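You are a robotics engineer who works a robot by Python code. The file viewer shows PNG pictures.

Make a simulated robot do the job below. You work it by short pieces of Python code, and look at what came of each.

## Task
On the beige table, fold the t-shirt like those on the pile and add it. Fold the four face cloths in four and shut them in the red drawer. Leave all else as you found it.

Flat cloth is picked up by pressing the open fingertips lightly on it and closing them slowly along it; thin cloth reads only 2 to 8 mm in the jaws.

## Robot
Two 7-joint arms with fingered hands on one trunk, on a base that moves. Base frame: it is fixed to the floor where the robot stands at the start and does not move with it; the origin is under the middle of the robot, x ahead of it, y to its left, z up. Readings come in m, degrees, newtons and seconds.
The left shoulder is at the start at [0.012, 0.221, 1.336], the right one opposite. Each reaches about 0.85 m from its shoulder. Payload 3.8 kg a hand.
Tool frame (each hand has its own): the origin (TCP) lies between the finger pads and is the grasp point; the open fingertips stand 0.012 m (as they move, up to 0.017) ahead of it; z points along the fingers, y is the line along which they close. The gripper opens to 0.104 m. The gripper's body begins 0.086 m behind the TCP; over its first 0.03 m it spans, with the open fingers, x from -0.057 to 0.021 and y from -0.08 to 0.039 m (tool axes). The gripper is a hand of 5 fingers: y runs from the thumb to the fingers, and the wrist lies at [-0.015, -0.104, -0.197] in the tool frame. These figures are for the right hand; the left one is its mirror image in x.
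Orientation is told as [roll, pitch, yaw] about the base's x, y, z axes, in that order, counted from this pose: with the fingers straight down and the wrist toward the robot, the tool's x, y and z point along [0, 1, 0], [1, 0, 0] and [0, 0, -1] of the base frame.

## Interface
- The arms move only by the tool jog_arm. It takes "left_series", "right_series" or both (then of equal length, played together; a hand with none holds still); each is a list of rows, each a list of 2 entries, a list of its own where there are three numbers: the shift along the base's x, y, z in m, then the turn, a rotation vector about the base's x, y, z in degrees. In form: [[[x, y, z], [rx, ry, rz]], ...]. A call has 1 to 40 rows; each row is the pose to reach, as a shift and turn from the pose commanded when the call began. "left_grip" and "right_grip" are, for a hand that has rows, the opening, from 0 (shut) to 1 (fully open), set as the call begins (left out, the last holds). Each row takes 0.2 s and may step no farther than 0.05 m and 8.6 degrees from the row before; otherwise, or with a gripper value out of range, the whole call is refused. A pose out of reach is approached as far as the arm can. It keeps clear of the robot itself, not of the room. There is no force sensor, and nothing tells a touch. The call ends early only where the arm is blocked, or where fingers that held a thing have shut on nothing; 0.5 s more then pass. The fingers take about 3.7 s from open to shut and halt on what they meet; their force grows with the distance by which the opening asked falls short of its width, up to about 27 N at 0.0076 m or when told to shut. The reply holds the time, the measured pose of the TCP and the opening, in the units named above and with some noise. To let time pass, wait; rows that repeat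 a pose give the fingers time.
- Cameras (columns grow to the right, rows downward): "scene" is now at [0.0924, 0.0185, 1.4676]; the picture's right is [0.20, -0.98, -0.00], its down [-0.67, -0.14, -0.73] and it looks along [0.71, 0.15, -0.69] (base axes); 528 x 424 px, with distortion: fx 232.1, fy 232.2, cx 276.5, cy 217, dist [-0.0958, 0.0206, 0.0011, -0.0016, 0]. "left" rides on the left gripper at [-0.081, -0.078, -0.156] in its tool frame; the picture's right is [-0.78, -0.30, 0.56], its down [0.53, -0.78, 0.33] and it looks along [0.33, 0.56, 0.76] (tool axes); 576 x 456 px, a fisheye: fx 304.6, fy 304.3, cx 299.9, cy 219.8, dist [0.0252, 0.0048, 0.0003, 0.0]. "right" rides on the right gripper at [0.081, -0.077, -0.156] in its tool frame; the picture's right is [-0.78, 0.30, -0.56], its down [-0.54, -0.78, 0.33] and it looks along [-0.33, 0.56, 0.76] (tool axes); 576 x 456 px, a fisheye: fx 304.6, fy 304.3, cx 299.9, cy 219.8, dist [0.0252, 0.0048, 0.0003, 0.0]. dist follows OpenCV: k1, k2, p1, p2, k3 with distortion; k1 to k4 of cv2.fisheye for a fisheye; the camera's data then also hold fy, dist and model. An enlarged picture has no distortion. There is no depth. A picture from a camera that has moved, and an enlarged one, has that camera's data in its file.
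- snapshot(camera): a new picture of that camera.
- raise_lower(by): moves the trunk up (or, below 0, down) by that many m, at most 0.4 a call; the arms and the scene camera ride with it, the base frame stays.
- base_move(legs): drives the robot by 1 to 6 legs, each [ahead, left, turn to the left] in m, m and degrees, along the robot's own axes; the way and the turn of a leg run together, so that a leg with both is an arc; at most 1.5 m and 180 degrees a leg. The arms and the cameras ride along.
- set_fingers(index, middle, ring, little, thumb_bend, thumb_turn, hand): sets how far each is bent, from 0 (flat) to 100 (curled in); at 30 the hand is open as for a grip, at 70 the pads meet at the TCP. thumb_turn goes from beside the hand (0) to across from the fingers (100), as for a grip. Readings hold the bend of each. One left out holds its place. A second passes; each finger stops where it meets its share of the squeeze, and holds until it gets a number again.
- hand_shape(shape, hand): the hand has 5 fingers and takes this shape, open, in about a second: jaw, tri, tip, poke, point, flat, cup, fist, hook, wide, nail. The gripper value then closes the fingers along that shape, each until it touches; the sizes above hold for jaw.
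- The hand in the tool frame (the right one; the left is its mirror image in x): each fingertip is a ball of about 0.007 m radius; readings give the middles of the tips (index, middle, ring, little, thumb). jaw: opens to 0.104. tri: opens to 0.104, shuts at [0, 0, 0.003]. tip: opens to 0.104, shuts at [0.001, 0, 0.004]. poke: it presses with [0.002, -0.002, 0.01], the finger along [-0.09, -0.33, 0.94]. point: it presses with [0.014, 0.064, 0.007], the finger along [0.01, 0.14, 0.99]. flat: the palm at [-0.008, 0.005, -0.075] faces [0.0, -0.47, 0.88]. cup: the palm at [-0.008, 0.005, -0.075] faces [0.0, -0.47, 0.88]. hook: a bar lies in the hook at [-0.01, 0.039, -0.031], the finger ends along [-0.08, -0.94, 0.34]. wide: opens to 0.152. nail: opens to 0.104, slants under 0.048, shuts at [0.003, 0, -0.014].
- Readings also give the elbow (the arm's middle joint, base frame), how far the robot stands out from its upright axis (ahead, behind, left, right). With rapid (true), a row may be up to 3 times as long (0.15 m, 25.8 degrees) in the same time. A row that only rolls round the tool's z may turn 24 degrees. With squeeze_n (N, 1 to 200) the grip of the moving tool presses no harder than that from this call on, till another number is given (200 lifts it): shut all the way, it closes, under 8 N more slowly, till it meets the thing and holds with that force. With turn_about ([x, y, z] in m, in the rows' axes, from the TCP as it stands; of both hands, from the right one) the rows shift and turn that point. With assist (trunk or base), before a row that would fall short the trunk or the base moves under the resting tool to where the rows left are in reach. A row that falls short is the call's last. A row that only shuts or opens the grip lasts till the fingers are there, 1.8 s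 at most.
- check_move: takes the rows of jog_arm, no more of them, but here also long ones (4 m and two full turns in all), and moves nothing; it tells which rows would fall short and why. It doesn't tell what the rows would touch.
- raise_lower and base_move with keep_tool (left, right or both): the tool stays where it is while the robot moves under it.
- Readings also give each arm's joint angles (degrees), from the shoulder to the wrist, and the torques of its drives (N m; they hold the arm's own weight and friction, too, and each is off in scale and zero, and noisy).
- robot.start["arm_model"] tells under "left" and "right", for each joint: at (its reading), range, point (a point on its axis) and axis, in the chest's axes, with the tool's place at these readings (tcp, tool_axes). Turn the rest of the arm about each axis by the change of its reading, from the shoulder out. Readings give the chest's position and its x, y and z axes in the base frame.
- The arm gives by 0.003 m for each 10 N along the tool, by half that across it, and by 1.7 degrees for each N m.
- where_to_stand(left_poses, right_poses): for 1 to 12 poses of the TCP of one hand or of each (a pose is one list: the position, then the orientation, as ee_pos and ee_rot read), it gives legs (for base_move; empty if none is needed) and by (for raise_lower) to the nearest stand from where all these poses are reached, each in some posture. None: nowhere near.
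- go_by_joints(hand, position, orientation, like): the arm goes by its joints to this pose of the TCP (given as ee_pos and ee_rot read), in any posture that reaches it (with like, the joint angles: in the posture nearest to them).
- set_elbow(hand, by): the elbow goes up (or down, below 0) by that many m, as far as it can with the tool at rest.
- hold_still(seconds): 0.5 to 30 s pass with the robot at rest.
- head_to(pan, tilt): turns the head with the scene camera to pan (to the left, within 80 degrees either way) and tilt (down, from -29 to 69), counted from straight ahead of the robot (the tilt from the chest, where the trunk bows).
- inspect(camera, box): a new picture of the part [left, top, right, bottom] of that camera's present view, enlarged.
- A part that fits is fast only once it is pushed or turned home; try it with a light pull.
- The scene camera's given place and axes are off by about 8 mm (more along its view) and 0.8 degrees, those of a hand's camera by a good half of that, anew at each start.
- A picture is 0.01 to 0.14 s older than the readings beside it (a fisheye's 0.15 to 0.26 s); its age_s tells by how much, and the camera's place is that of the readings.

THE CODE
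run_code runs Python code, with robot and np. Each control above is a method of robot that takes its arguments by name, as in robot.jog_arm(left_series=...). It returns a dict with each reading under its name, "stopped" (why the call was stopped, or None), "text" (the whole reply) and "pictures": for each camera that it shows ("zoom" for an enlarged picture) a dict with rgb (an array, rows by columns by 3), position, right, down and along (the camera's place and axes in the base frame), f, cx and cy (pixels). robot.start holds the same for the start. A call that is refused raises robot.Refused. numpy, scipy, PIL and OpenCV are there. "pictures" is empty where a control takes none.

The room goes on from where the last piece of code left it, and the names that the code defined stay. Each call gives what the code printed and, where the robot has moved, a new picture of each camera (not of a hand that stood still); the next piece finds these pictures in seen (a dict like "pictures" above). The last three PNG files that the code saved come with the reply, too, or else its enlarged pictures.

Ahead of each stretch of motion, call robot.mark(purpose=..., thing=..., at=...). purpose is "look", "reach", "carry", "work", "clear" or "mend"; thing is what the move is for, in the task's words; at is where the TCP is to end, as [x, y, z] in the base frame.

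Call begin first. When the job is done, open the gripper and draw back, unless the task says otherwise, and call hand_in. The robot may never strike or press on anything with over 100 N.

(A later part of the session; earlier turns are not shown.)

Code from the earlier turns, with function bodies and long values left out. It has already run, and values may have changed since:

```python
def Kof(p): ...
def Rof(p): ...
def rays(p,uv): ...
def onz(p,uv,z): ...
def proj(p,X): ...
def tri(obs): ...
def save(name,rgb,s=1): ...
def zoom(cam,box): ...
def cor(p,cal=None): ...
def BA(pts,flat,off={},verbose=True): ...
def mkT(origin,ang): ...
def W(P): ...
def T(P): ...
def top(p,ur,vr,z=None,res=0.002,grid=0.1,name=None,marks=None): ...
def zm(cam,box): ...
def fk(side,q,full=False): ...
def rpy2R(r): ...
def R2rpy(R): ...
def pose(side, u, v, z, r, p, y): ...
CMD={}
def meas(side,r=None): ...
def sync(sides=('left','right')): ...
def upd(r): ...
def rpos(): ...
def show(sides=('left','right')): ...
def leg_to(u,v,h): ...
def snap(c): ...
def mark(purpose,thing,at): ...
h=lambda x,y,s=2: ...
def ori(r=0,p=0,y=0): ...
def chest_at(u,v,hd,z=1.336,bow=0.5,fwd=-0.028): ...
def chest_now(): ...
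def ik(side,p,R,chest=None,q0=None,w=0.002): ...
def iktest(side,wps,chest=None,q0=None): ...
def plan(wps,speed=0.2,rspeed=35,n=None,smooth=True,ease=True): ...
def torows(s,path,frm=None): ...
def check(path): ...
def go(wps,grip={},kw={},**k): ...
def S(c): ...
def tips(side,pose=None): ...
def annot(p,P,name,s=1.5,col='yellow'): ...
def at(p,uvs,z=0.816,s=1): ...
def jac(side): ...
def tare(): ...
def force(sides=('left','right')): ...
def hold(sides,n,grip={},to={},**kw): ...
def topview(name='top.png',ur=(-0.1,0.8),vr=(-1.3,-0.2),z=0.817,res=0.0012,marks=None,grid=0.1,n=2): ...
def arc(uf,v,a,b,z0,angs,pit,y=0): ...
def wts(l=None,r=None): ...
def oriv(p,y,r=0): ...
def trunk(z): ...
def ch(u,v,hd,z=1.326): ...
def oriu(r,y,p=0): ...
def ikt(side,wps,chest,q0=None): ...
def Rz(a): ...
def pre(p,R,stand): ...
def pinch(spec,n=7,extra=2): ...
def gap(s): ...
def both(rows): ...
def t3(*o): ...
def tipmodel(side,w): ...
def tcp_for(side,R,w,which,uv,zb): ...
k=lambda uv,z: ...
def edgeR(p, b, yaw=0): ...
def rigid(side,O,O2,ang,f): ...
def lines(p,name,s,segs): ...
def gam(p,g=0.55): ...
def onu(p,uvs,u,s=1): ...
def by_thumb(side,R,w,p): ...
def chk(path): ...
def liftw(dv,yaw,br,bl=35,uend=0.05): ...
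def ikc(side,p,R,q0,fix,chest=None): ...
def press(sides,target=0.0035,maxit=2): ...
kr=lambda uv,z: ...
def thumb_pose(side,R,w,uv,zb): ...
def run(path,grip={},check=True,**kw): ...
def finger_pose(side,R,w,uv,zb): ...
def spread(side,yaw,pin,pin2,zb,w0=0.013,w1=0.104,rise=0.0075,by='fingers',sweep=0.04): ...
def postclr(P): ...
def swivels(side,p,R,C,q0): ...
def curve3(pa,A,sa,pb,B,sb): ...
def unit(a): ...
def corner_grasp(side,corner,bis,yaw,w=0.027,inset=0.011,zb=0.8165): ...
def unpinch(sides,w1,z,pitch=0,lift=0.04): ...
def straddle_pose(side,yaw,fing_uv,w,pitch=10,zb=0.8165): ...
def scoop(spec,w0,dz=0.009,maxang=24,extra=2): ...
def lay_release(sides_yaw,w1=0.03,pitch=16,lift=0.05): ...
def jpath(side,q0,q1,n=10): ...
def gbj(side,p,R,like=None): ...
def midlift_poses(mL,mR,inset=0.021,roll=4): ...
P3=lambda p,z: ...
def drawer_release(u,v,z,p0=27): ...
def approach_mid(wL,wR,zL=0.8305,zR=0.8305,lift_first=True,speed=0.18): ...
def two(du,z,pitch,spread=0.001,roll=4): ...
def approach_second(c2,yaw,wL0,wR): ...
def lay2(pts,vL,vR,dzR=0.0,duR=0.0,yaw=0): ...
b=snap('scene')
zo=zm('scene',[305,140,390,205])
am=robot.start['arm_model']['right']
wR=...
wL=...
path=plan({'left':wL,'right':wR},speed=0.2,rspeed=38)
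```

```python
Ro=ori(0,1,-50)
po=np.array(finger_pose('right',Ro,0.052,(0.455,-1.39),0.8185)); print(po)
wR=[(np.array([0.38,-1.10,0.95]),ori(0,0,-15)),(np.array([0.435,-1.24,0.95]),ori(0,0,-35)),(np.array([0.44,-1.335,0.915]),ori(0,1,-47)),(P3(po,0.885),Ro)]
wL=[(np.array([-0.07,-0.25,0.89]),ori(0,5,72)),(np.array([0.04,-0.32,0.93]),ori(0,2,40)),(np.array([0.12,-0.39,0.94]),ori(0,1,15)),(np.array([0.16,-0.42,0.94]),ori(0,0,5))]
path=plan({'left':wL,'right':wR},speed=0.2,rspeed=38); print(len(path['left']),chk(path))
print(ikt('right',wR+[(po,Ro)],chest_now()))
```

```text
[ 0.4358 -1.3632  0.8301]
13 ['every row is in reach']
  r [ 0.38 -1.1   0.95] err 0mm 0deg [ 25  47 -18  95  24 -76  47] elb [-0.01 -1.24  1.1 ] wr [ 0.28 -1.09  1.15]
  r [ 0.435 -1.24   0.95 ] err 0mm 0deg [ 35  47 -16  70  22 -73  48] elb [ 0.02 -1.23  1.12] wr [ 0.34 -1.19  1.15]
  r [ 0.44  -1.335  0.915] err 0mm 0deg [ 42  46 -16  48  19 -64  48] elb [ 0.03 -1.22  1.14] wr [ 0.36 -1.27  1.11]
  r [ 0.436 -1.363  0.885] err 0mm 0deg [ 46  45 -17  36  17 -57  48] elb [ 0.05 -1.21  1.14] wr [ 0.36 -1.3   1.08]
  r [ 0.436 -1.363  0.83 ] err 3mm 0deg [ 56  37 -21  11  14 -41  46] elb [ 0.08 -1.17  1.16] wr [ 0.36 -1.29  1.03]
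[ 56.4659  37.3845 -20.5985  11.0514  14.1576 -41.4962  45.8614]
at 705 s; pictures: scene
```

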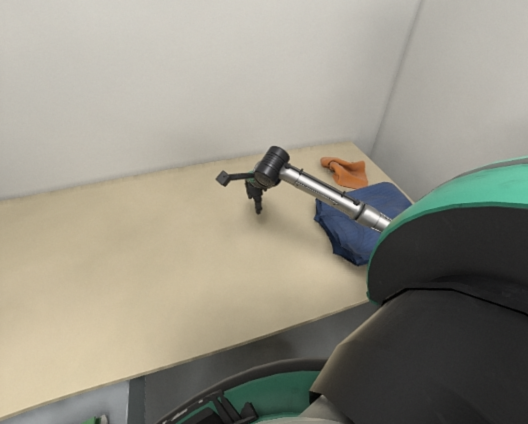

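```python
Ro=ori(0,1,-50)
po=np.array(finger_pose('right',Ro,0.088,(0.455,-1.39),0.8185)); print(po)
wR=[(np.array([0.375,-1.10,0.95]),ori(0,0,-15)),(np.array([0.425,-1.235,0.955]),ori(0,0,-35)),(np.array([0.428,-1.325,0.935]),ori(0,1,-47)),(P3(po,0.905),Ro)]
path=plan({'left':wL,'right':wR},speed=0.2,rspeed=38); print(len(path['left']),chk(path))
mark('reach','orange face cloth',po)
r=run(path,grip={'right':0.088/0.104,'left':0.5})
show()
c=snap('right'); save('r.png',c['rgb'],1.5)
zs=zm('scene',[295,120,400,215]); save('zs.png',zs['rgb'],1.8)
```

```text
[ 0.4242 -1.3494  0.8304]
13 ['every row is in reach']
t 708.4 robot [-0.2489 -0.8604 15.1839] chest [-0.2675 -0.8647  1.2766] bow 1.9 out [0.58, 0.37, 0.56, 0.73]
left [ 0.1602 -0.4216  0.9396] [0.3 0.1 4.9] w 0.0508 err [ 0.2 -1.6 -0.4] q [82.0, 71.8, -101.2, 103.1, 59.8, -38.2, 35.9] elbow [-0.2476 -0.3514  1.2501]
right [ 0.424  -1.3502  0.9052] [ -0.1   1.1 -49.9] w 0.089 err [-0.2 -0.8  0.2] q [38.0, 47.4, -13.0, 50.4, 18.2, -64.9, 51.0] elbow [ 0.0231 -1.2325  1.129 ]
at 708 s; pictures: scene, right, left, r.png, zs.png
```

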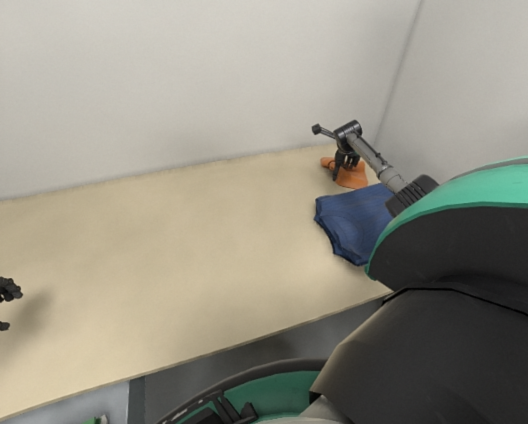

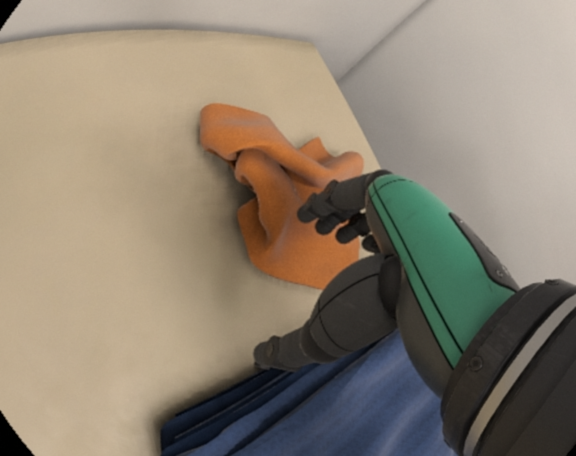

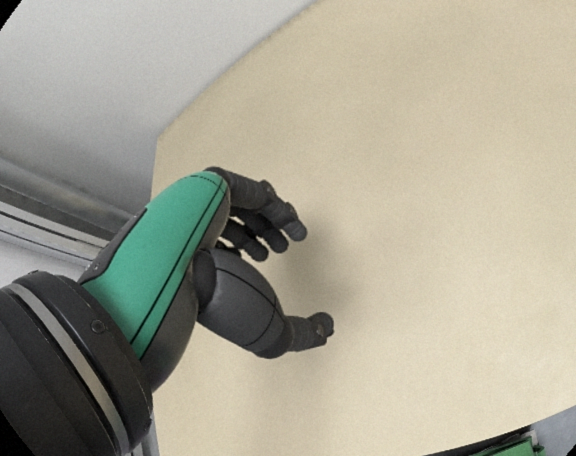

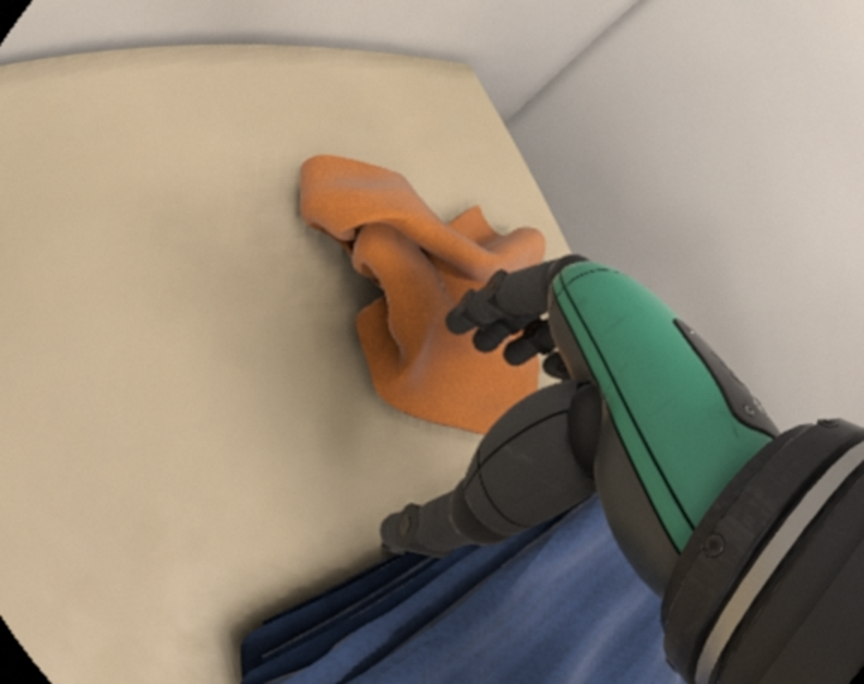

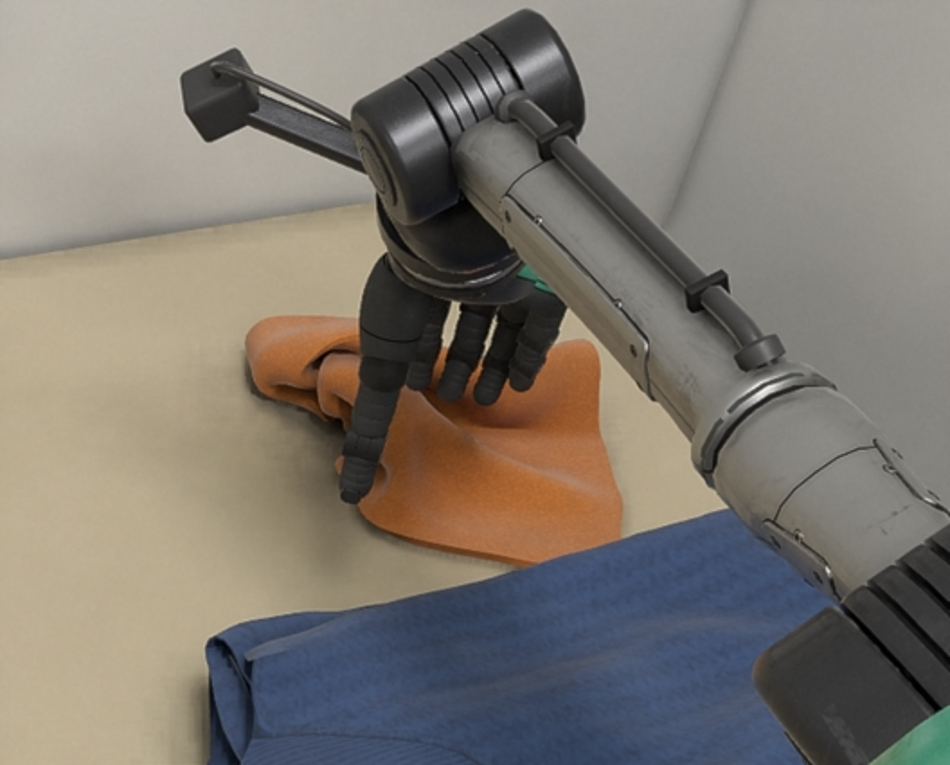

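```python
im=top([c],(0.25,0.7),(-1.65,-1.15),0.816,res=0.0006,grid=0.05,name='top.png')
for zz in (0.82,0.85,0.87,0.89): print(zz, np.round(at(c,[(260,628),(400,558),(300,665),(450,575),(590,500)],zz,1.5)[:,:2],3).tolist())
print(np.round(po+(Ro@np.array(tipmodel('right',0.088)).T).T,3))
```

```text
0.82 [[0.361, -1.245], [0.356, -1.334], [0.333, -1.254], [0.329, -1.358], [0.304, -1.496]]
0.85 [[0.371, -1.245], [0.367, -1.322], [0.346, -1.252], [0.343, -1.343], [0.321, -1.464]]
0.87 [[0.378, -1.244], [0.374, -1.314], [0.355, -1.25], [0.352, -1.333], [0.332, -1.443]]
0.89 [[0.384, -1.243], [0.381, -1.306], [0.364, -1.249], [0.361, -1.323], [0.344, -1.422]]
[[ 0.462 -1.385  0.826]
 [ 0.448 -1.395  0.826]
 [ 0.437 -1.407  0.829]
 [ 0.425 -1.418  0.842]
 [ 0.391 -1.31   0.828]]
at 708 s; pictures: top.png
```

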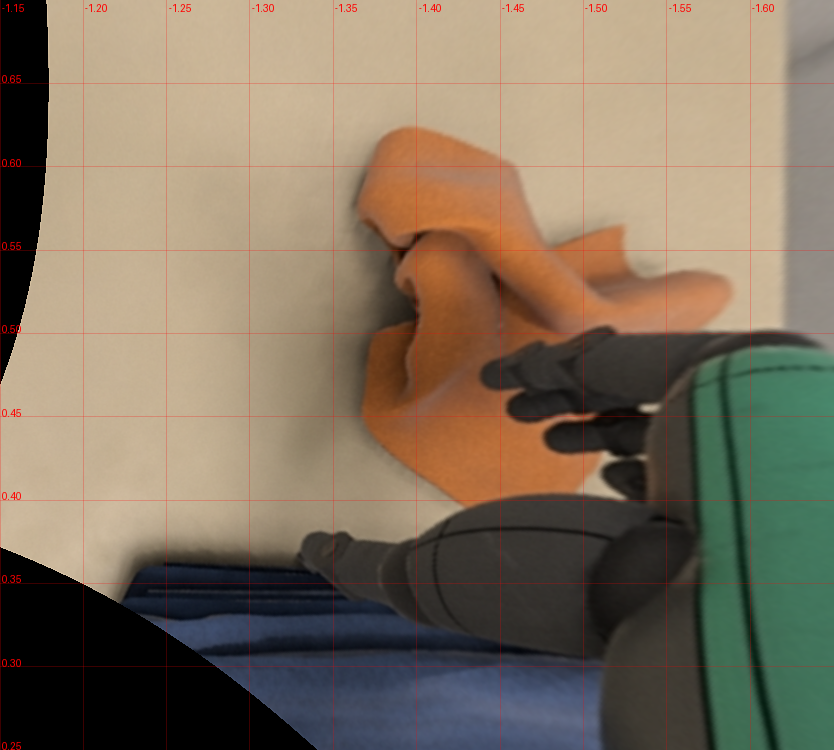

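```python
po=po+np.array([-0.001,-0.005,0])
path=plan({'right':[(P3(po,0.85),Ro),(P3(po,0.836),Ro)]},speed=0.1); path['right'].append((P3(po,0.8305),Ro))
mark('reach','orange face cloth',po)
r=run(path)
show(['right']); print(tips('right'))
c=snap('right'); save('r.png',c['rgb'],1.5)
```

```text
t 710.0 robot [-0.249  -0.8604 15.1839] chest [-0.2685 -0.8637  1.2768] bow 1.8 out [0.58, 0.37, 0.56, 0.73]
right [ 0.4237 -1.3558  0.8338] [  0.    0.5 -49.8] w 0.0874 err [ 0.5 -1.4  3.3] q [43.1, 41.1, -15.6, 31.6, 14.0, -50.5, 50.5] elbow [ 0.0428 -1.2014  1.1251]
[[ 0.4605 -1.3906  0.8294]
 [ 0.4485 -1.4018  0.83  ]
 [ 0.4361 -1.4142  0.8335]
 [ 0.4231 -1.4192  0.8483]
 [ 0.3901 -1.3161  0.831 ]]
at 710 s; pictures: scene, right, r.png
```

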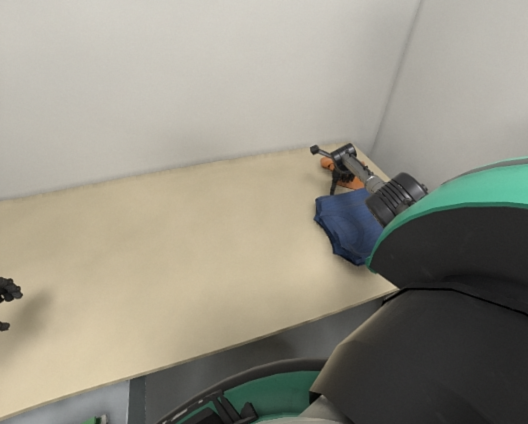

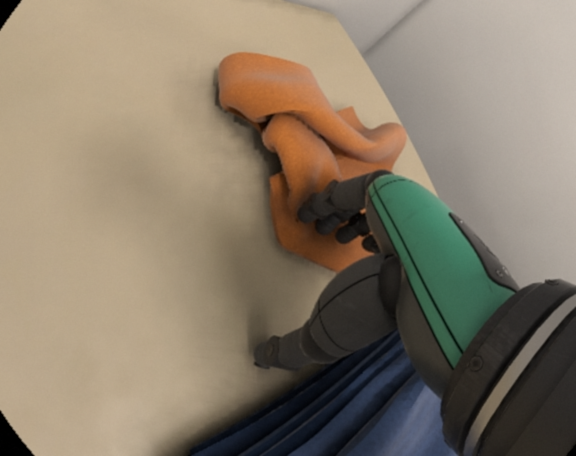

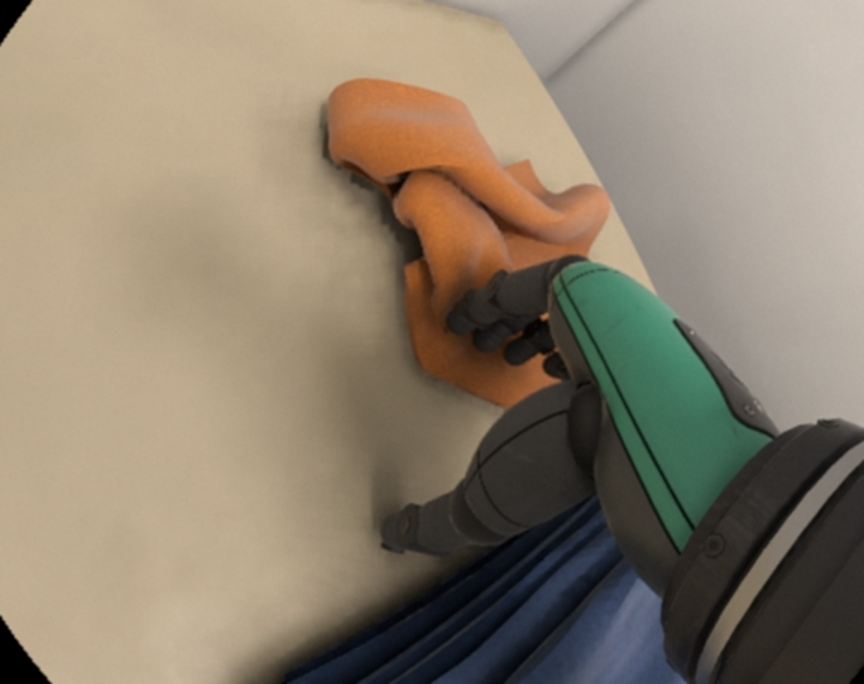

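```python
zz=0.8303
wp=[(np.array([0.445,-1.27,zz]),ori(0,1,-49)),(np.array([0.455,-1.12,zz]),ori(0,1,-47)),(np.array([0.425,-0.98,zz]),ori(0,1,-43)),(np.array([0.33,-0.84,zz]),ori(0,1,-38)),(np.array([0.24,-0.72,zz]),ori(0,1,-33))]
path=plan({'right':wp},speed=0.16)
path['right']=[(np.array([p[0],p[1],zz]),R) for p,R in path['right']]
print(len(path['right']),chk(path))
mark('carry','orange face cloth',wp[-1][0])
r=run(path)
show(['right'])
c=snap('right'); save('r.png',c['rgb'],1.5)
b=snap('scene'); save('s.png',b['rgb'],1.6)
```

```text
23 ['every row is in reach']
t 715.0 robot [-0.2489 -0.8604 15.1839] chest [-0.2681 -0.8646  1.2762] bow 1.9 out [0.58, 0.37, 0.56, 0.34]
right [ 0.242  -0.7211  0.8327] [  0.1   0.4 -33.2] w 0.0881 err [ 2.  -1.1  2.4] q [41.5, -3.2, -58.9, 63.4, -4.4, -95.6, 99.2] elbow [ 0.0084 -0.9749  1.0608]
at 715 s; pictures: scene, right, r.png, s.png
```

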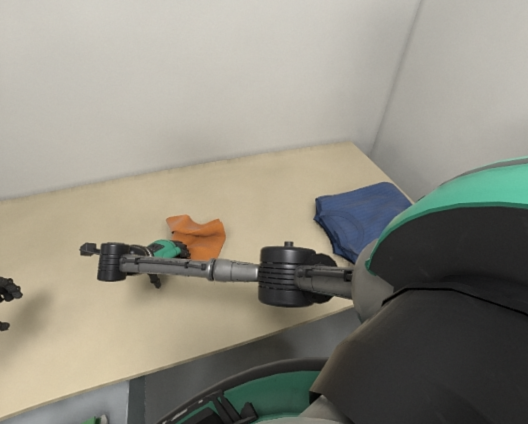

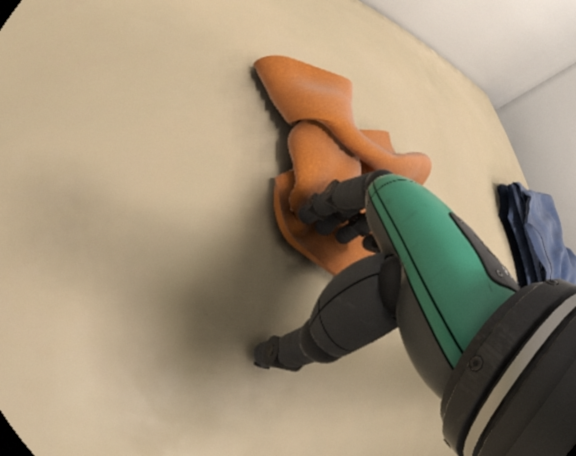

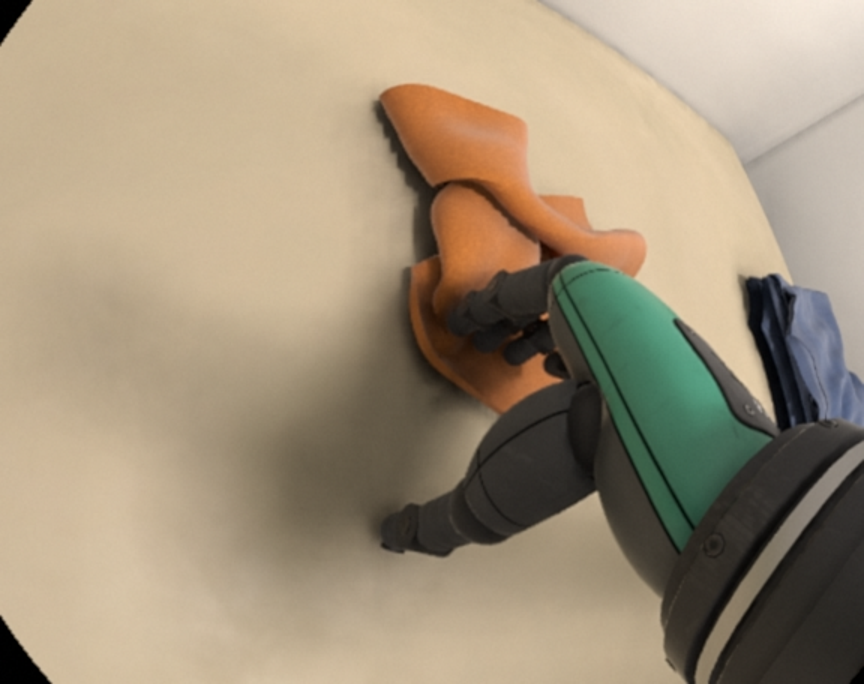

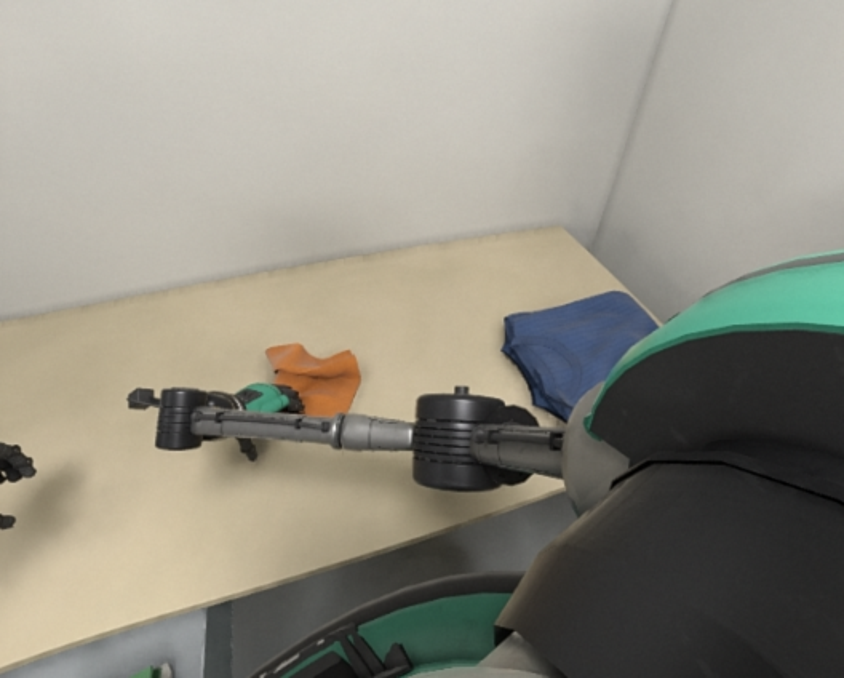

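```python
wp=[(np.array([0.24,-0.725,0.865]),ori(0,1,-31)),(np.array([0.235,-0.80,0.905]),ori(0,0,-15)),(np.array([0.235,-0.90,0.915]),ori(0,0,0))]
mark('reach','orange face cloth',wp[-1][0])
r=go({'right':wp},grip={'right':0.5},speed=0.17,rspeed=38)
c=snap('right'); save('r.png',c['rgb'],1.5)
zs=zm('scene',[150,200,245,290]); save('zs.png',zs['rgb'],1.8)
im=top([zs],(0.15,0.5),(-1.0,-0.6),0.816,res=0.0005,grid=0.05,name='top.png')
```

```text
at 717 s; pictures: scene, right, r.png, zs.png, top.png
```

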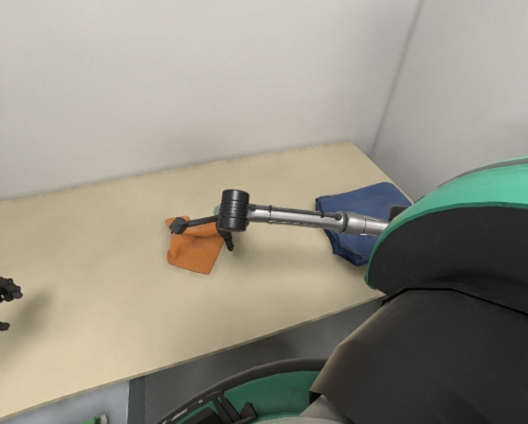

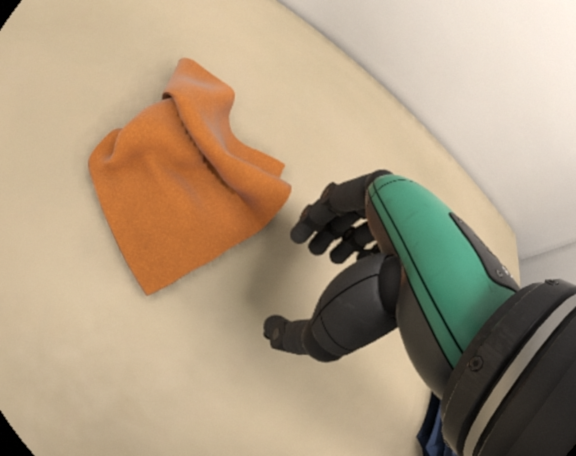

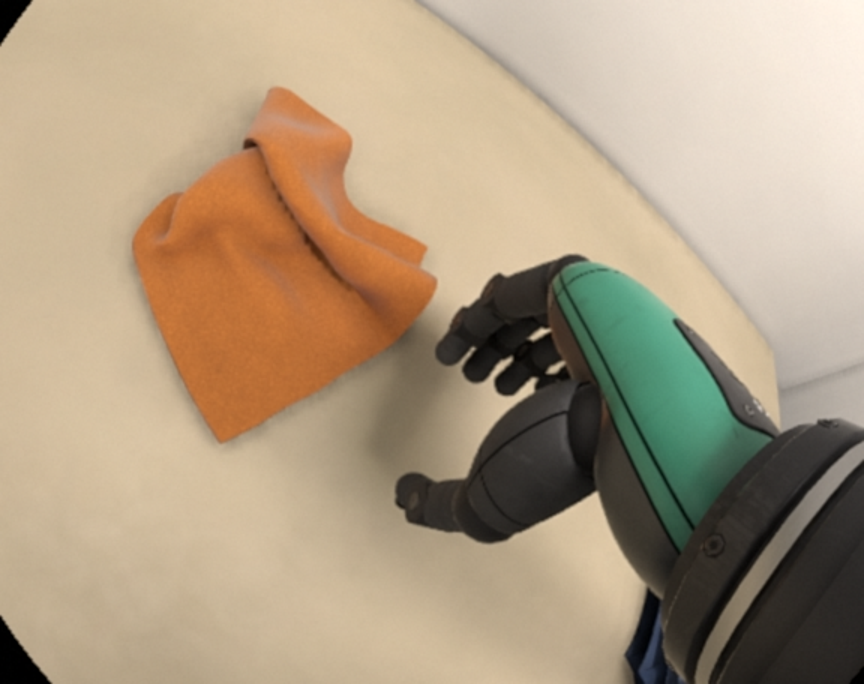

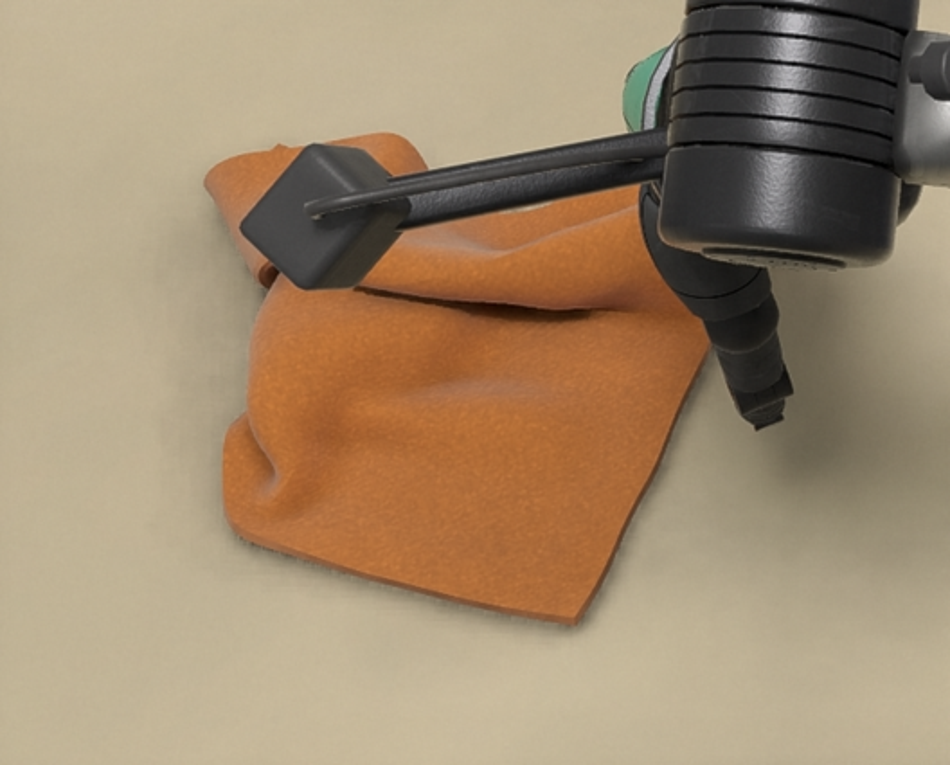

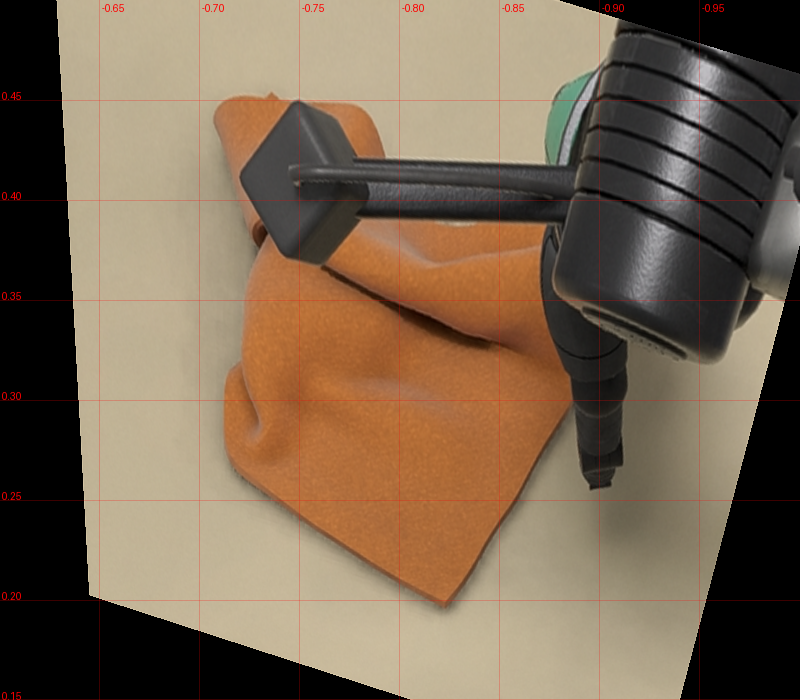

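```python
zr=zm('right',[150,50,330,250]); save('zr.png',zr['rgb'],1.6)
im=top([zr],(0.25,0.5),(-0.97,-0.68),0.816,res=0.0004,grid=0.02,name='top.png')
print(at(c,[(428,246),(222,443)],0.816,1.5))
a=snap('left'); save('l.png',a['rgb'],1.2)
```

```text
[[ 0.4002 -0.8838  0.816 ]
 [ 0.1976 -0.8249  0.816 ]]
at 717 s; pictures: zr.png, top.png, l.png
```

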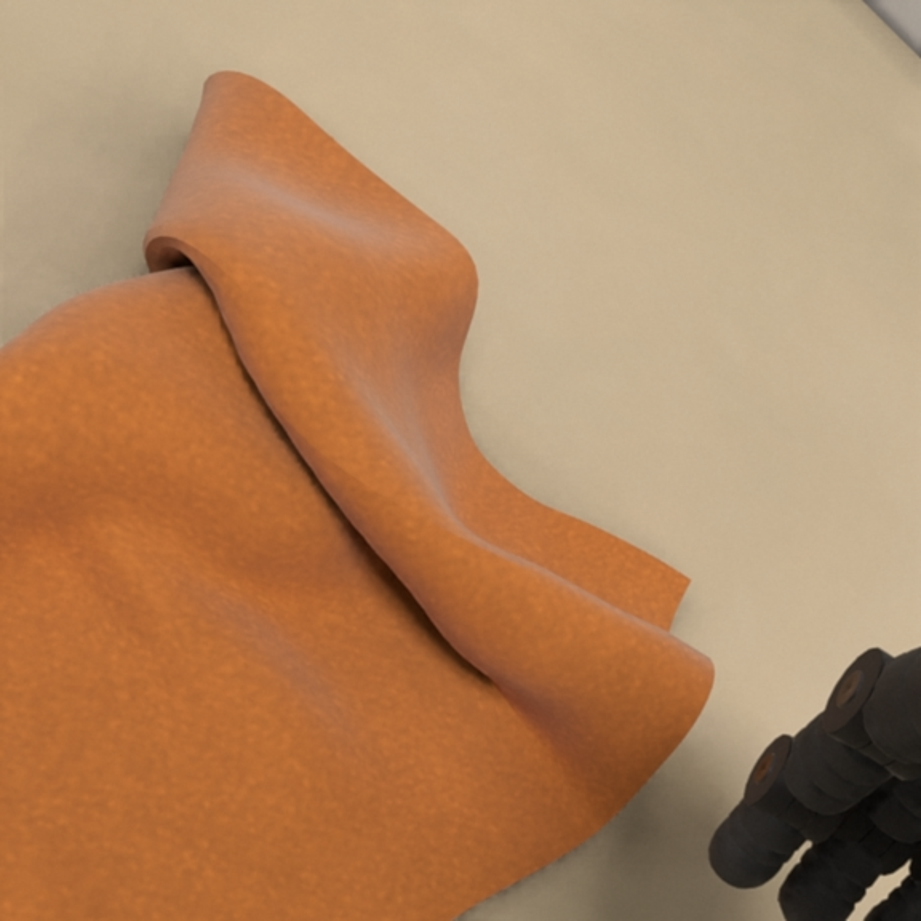

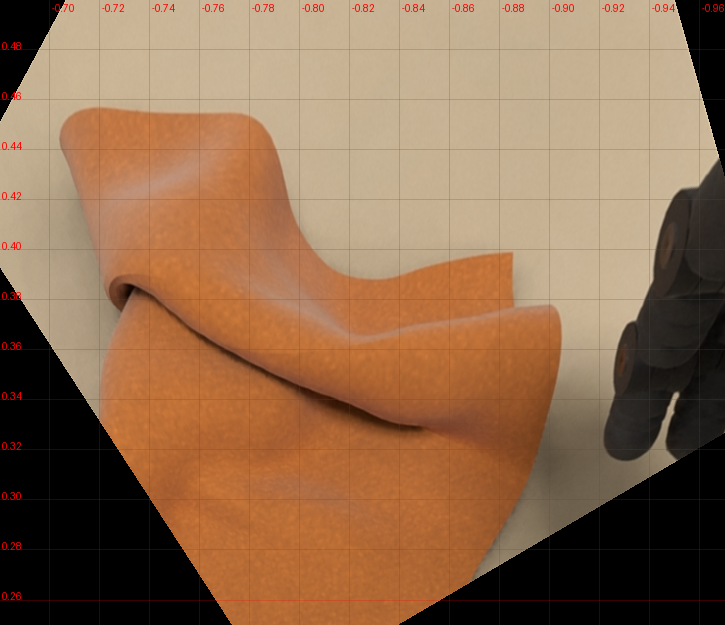

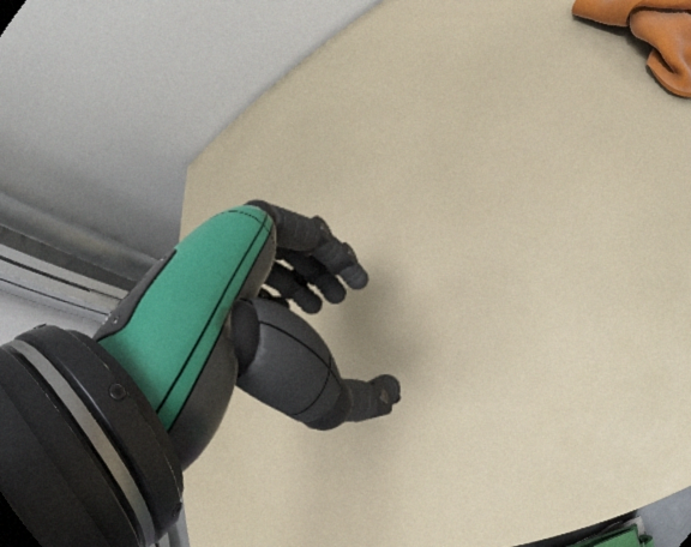

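```python
Rn=ori(0,0,57.5); pn=np.array([0.236,-0.7935,0.8305])
wL=[(np.array([0.19,-0.54,0.93]),ori(0,0,20)),(np.array([0.222,-0.71,0.905]),ori(0,0,45)),(np.array([0.235,-0.785,0.872]),ori(0,0,56)),(P3(pn,0.848),Rn),(pn,Rn)]
wR=[(np.array([0.245,-0.97,0.925]),ori(0,0,3)),(np.array([0.26,-1.045,0.94]),ori(0,0,7)),(np.array([0.265,-1.06,0.942]),ori(0,0,9)),(np.array([0.266,-1.063,0.942]),ori(0,0,10)),(np.array([0.266,-1.064,0.942]),ori(0,0,10))]
path=plan({'left':wL,'right':wR},speed=0.19,rspeed=38)
pl=path['left'][:-1]+[(P3(pn,0.836),Rn),(pn,Rn)]; pr=path['right']+[path['right'][-1]]
path={'left':pl,'right':pr}; print(len(pl),chk(path))
mark('reach','orange face cloth',pn)
r=run(path,grip={'left':0.5,'right':0.5})
show(['left'])
```

```text
14 ['every row is in reach']
t 720.3 robot [-0.249  -0.8604 15.1839] chest [-0.2681 -0.8647  1.277 ] bow 1.9 out [0.54, 0.37, 0.35, 0.58]
left [ 0.2356 -0.7951  0.8322] [ 0.2  0.  57.4] w 0.0511 err [-0.4 -1.6  1.7] q [61.1, -6.4, -93.7, 59.1, 29.3, -90.8, 116.3] elbow [-0.0351 -0.6355  1.128 ]
at 720 s; pictures: scene, right, left
```

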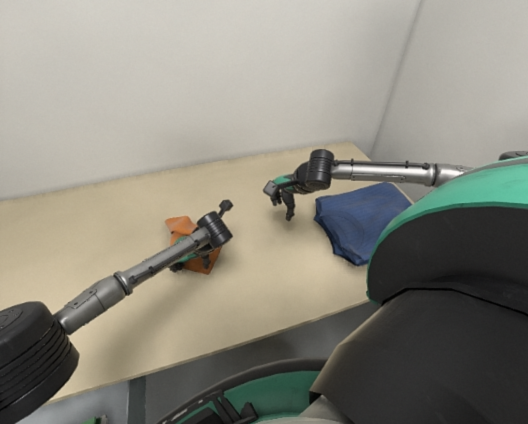

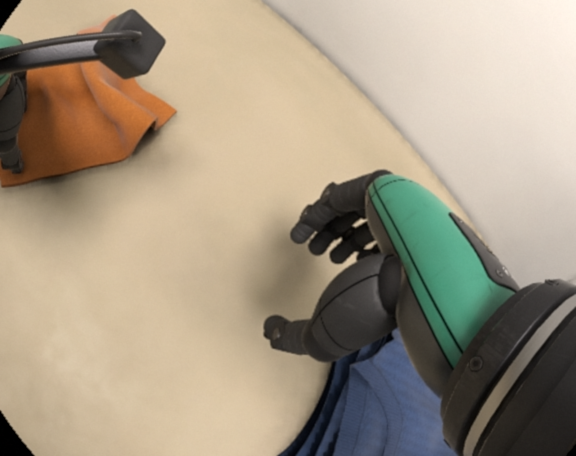

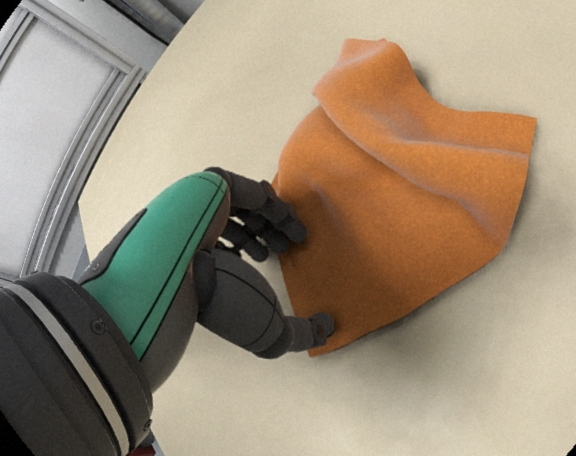

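```python
mark('work','orange face cloth',pn)
r=run({'left':[(P3(pn,0.8297),Rn)]*10},grip={'left':0.0})
print(gap('left'))
assert max(gap('left')[:2])>11
wp=[(np.array([0.225,-0.785,0.84]),ori(0,0,53)),(np.array([0.185,-0.75,0.842]),ori(0,0,38)),(np.array([0.145,-0.675,0.842]),ori(0,0,15)),(np.array([0.12,-0.575,0.842]),ori(-2,0,-3))]
wR=[(np.array([0.262,-1.055,0.942]),ori(0,0,11)),(np.array([0.25,-1.02,0.94]),ori(0,0,13)),(np.array([0.225,-0.955,0.935]),ori(0,0,16)),(np.array([0.20,-0.89,0.925]),ori(0,0,20))]
path=plan({'left':wp,'right':wR},speed=0.12,rspeed=25); print(len(path['left']),chk(path))
mark('work','orange face cloth',wp[-1][0])
r=run(path)
print(gap('left'))
topview(ur=(0.0,0.42),vr=(-0.95,-0.45),res=0.0006,grid=0.05)
c=snap('right'); save('r.png',c['rgb'],1.5)
a=snap('left'); save('l.png',a['rgb'],1.5)
```

```text
[15.1 16.4 11.9]
14 ['every row is in reach']
[15.2 14.5 11.4]
at 730 s; pictures: scene, right, left, top.png, r.png, l.png
```

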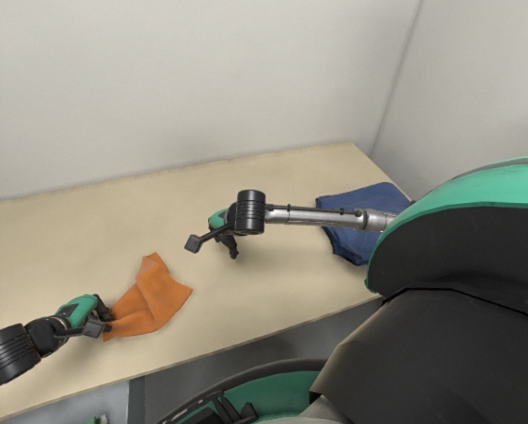

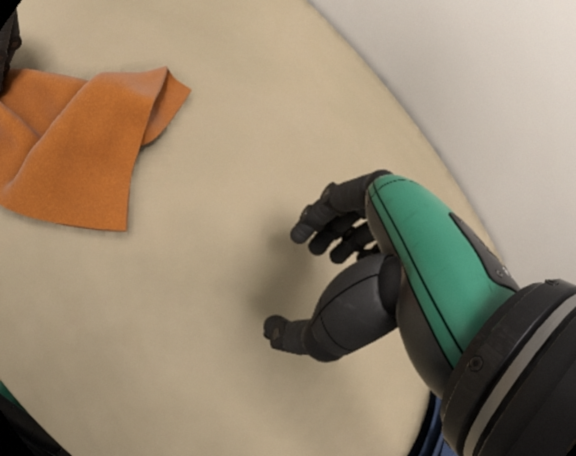

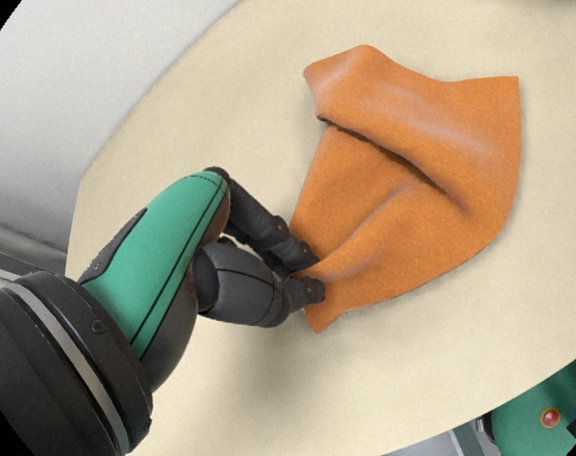

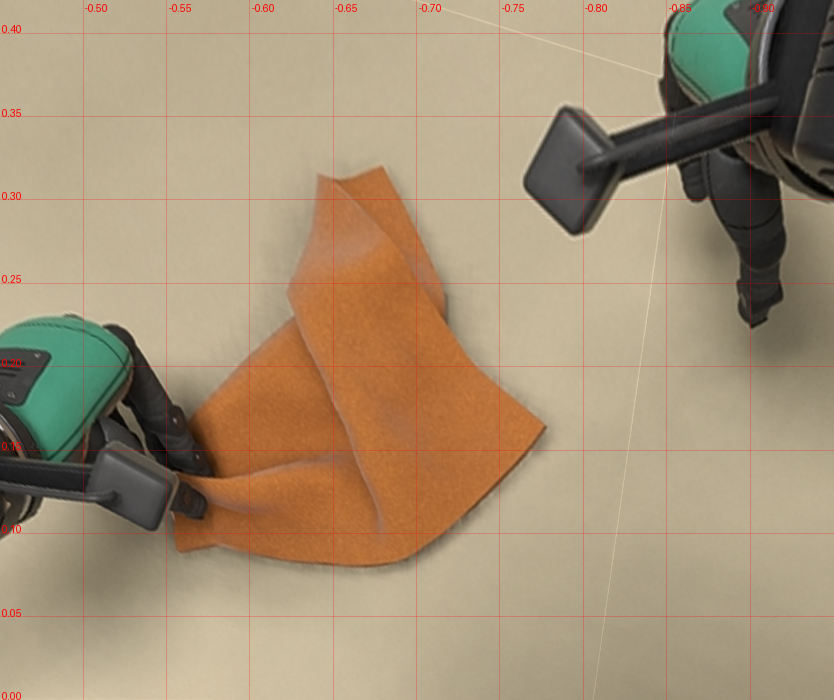

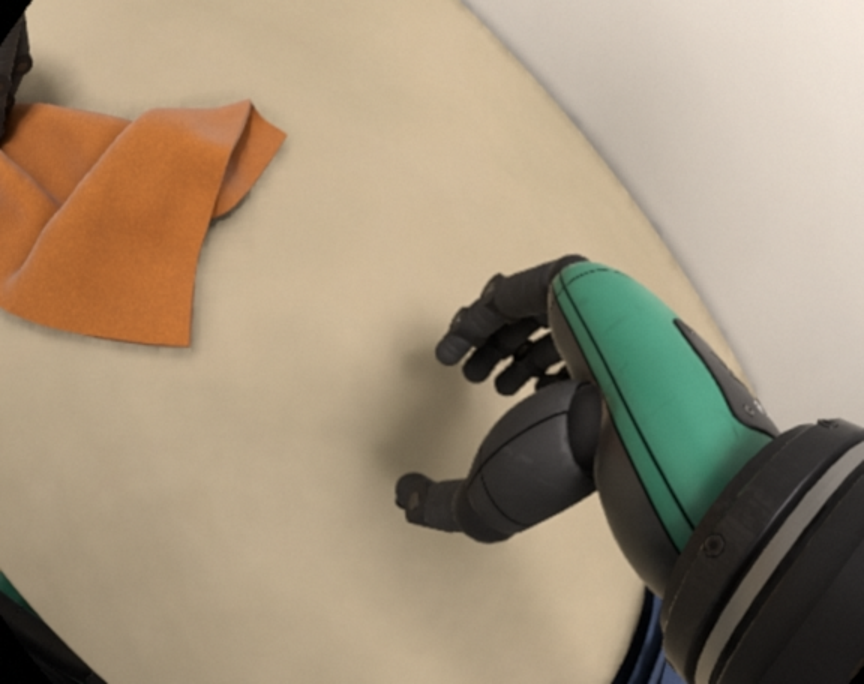

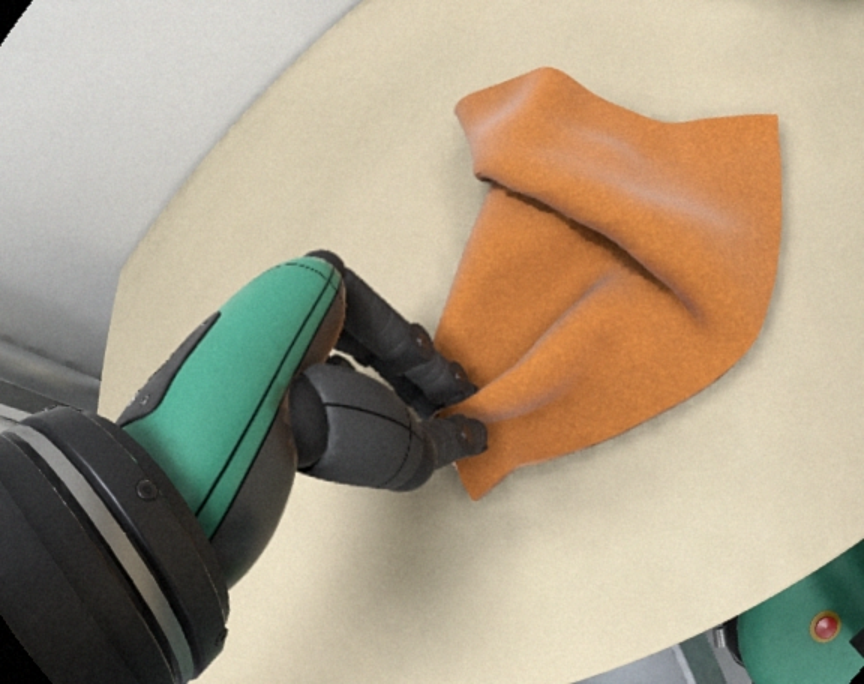

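```python
print(at(c,[(191,346)],0.816,1.5),at(a,[(778,115)],0.816,1.5))
Rm=ori(0,0,55); pm=np.array([0.159,-0.759])+0.034*np.array([np.cos(np.radians(55)),np.sin(np.radians(55))]); pm=P3(pm,0.8305); print(pm)
wR=[(np.array([0.19,-0.81,0.90]),ori(0,0,37)),(np.array([pm[0],pm[1]-0.008,0.868]),ori(0,0,52)),(P3(pm,0.848),Rm),(pm,Rm)]
path=plan({'right':wR},speed=0.16,rspeed=38); path['right']=path['right'][:-1]+[(P3(pm,0.836),Rm),(pm,Rm)]
print(len(path['right']),chk(path))
mark('reach','orange face cloth',pm)
r=run(path,grip={'right':0.5}); show(['right'])
c=snap('right'); save('r.png',c['rgb'],1.5)
```

```text
[[ 0.1639 -0.7781  0.816 ]] [[ 0.1651 -0.7853  0.816 ]]
[ 0.1785 -0.7311  0.8305]
9 ['every row is in reach']
t 735.7 robot [-0.2489 -0.8604 15.1839] chest [-0.2681 -0.8648  1.2766] bow 1.9 out [0.52, 0.37, 0.53, 0.41]
right [ 0.1793 -0.731   0.8329] [ 0.1 -0.4 54.9] w 0.052 err [0.8 0.1 2.4] q [37.5, 28.6, -66.1, 96.5, 29.4, -52.8, 24.1] elbow [ 0.0214 -1.1349  1.0641]
at 736 s; pictures: scene, right, r.png
```

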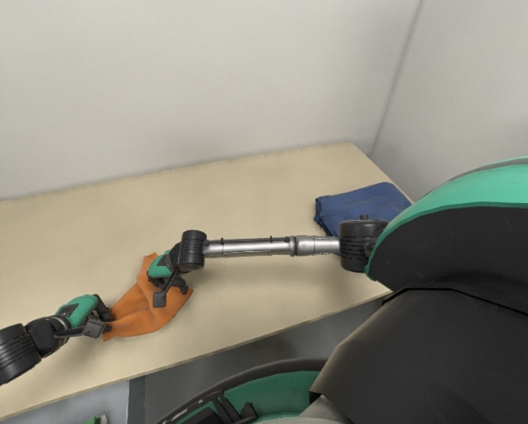

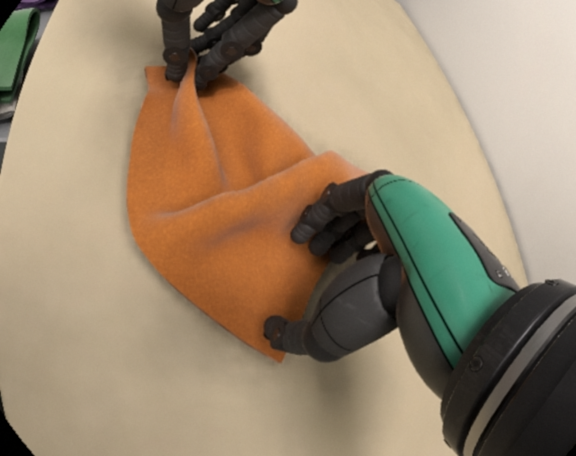

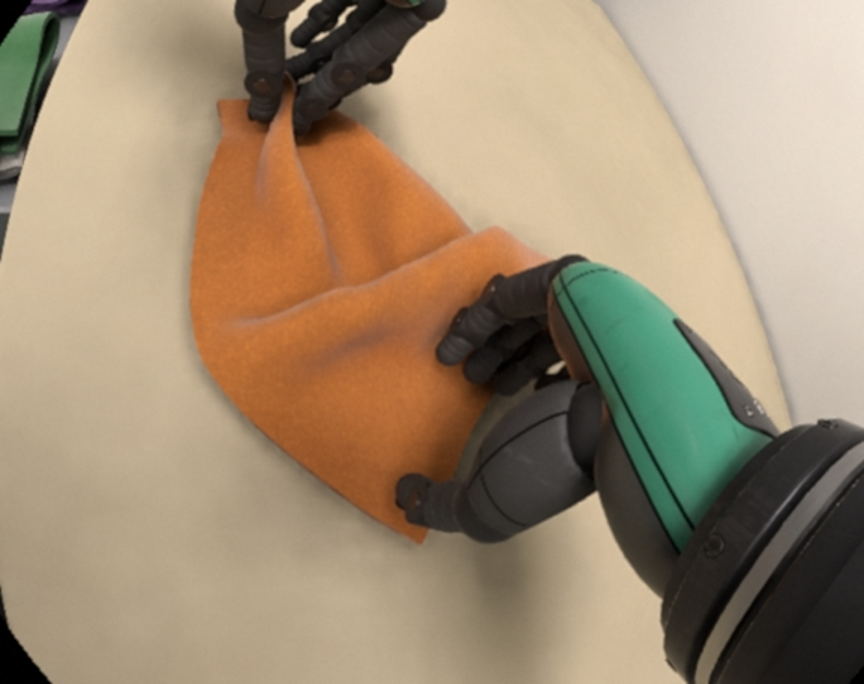

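```python
mark('work','orange face cloth',pm)
r=run({'right':[(P3(pm,0.8300),Rm)]*10},grip={'right':0.0})
print(gap('left'),gap('right'))
assert max(gap('right')[:2])>11
wL=[(np.array([0.12,-0.57,0.89]),ori(-3,-1,-2)),(np.array([0.11,-0.556,0.98]),ori(-4,-4,-1)),(np.array([0.095,-0.551,1.06]),ori(-4,-8,0)),(np.array([0.085,-0.551,1.095]),ori(-4,-10,0))]
wR=[(np.array([0.17,-0.745,0.88]),ori(1,-1,42)),(np.array([0.135,-0.765,0.975]),ori(3,-5,18)),(np.array([0.10,-0.769,1.06]),ori(4,-8,3)),(np.array([0.085,-0.769,1.095]),ori(4,-10,0))]
path=plan({'left':wL,'right':wR},speed=0.14); print(len(path['left']),chk(path))
print([round(float(np.linalg.norm(a_[0]-b_[0])),3) for a_,b_ in zip(path['left'],path['right'])])
mark('work','orange face cloth',wL[-1][0])
r=run(path)
print(gap('left'),gap('right'))
upd(robot.head_to(pan=28,tilt=55))
b=snap('scene'); save('s.png',b['rgb'],1.6)
```

```text
[16.7 14.5 11.4] [16.6 16.9 11.3]
12 ['every row is in reach']
[0.171, 0.179, 0.186, 0.194, 0.202, 0.209, 0.212, 0.215, 0.217, 0.218, 0.218, 0.218]
[16.7 14.5 11.4] [15.7 16.9 10.4]
at 745 s; pictures: scene, right, left, s.png
```

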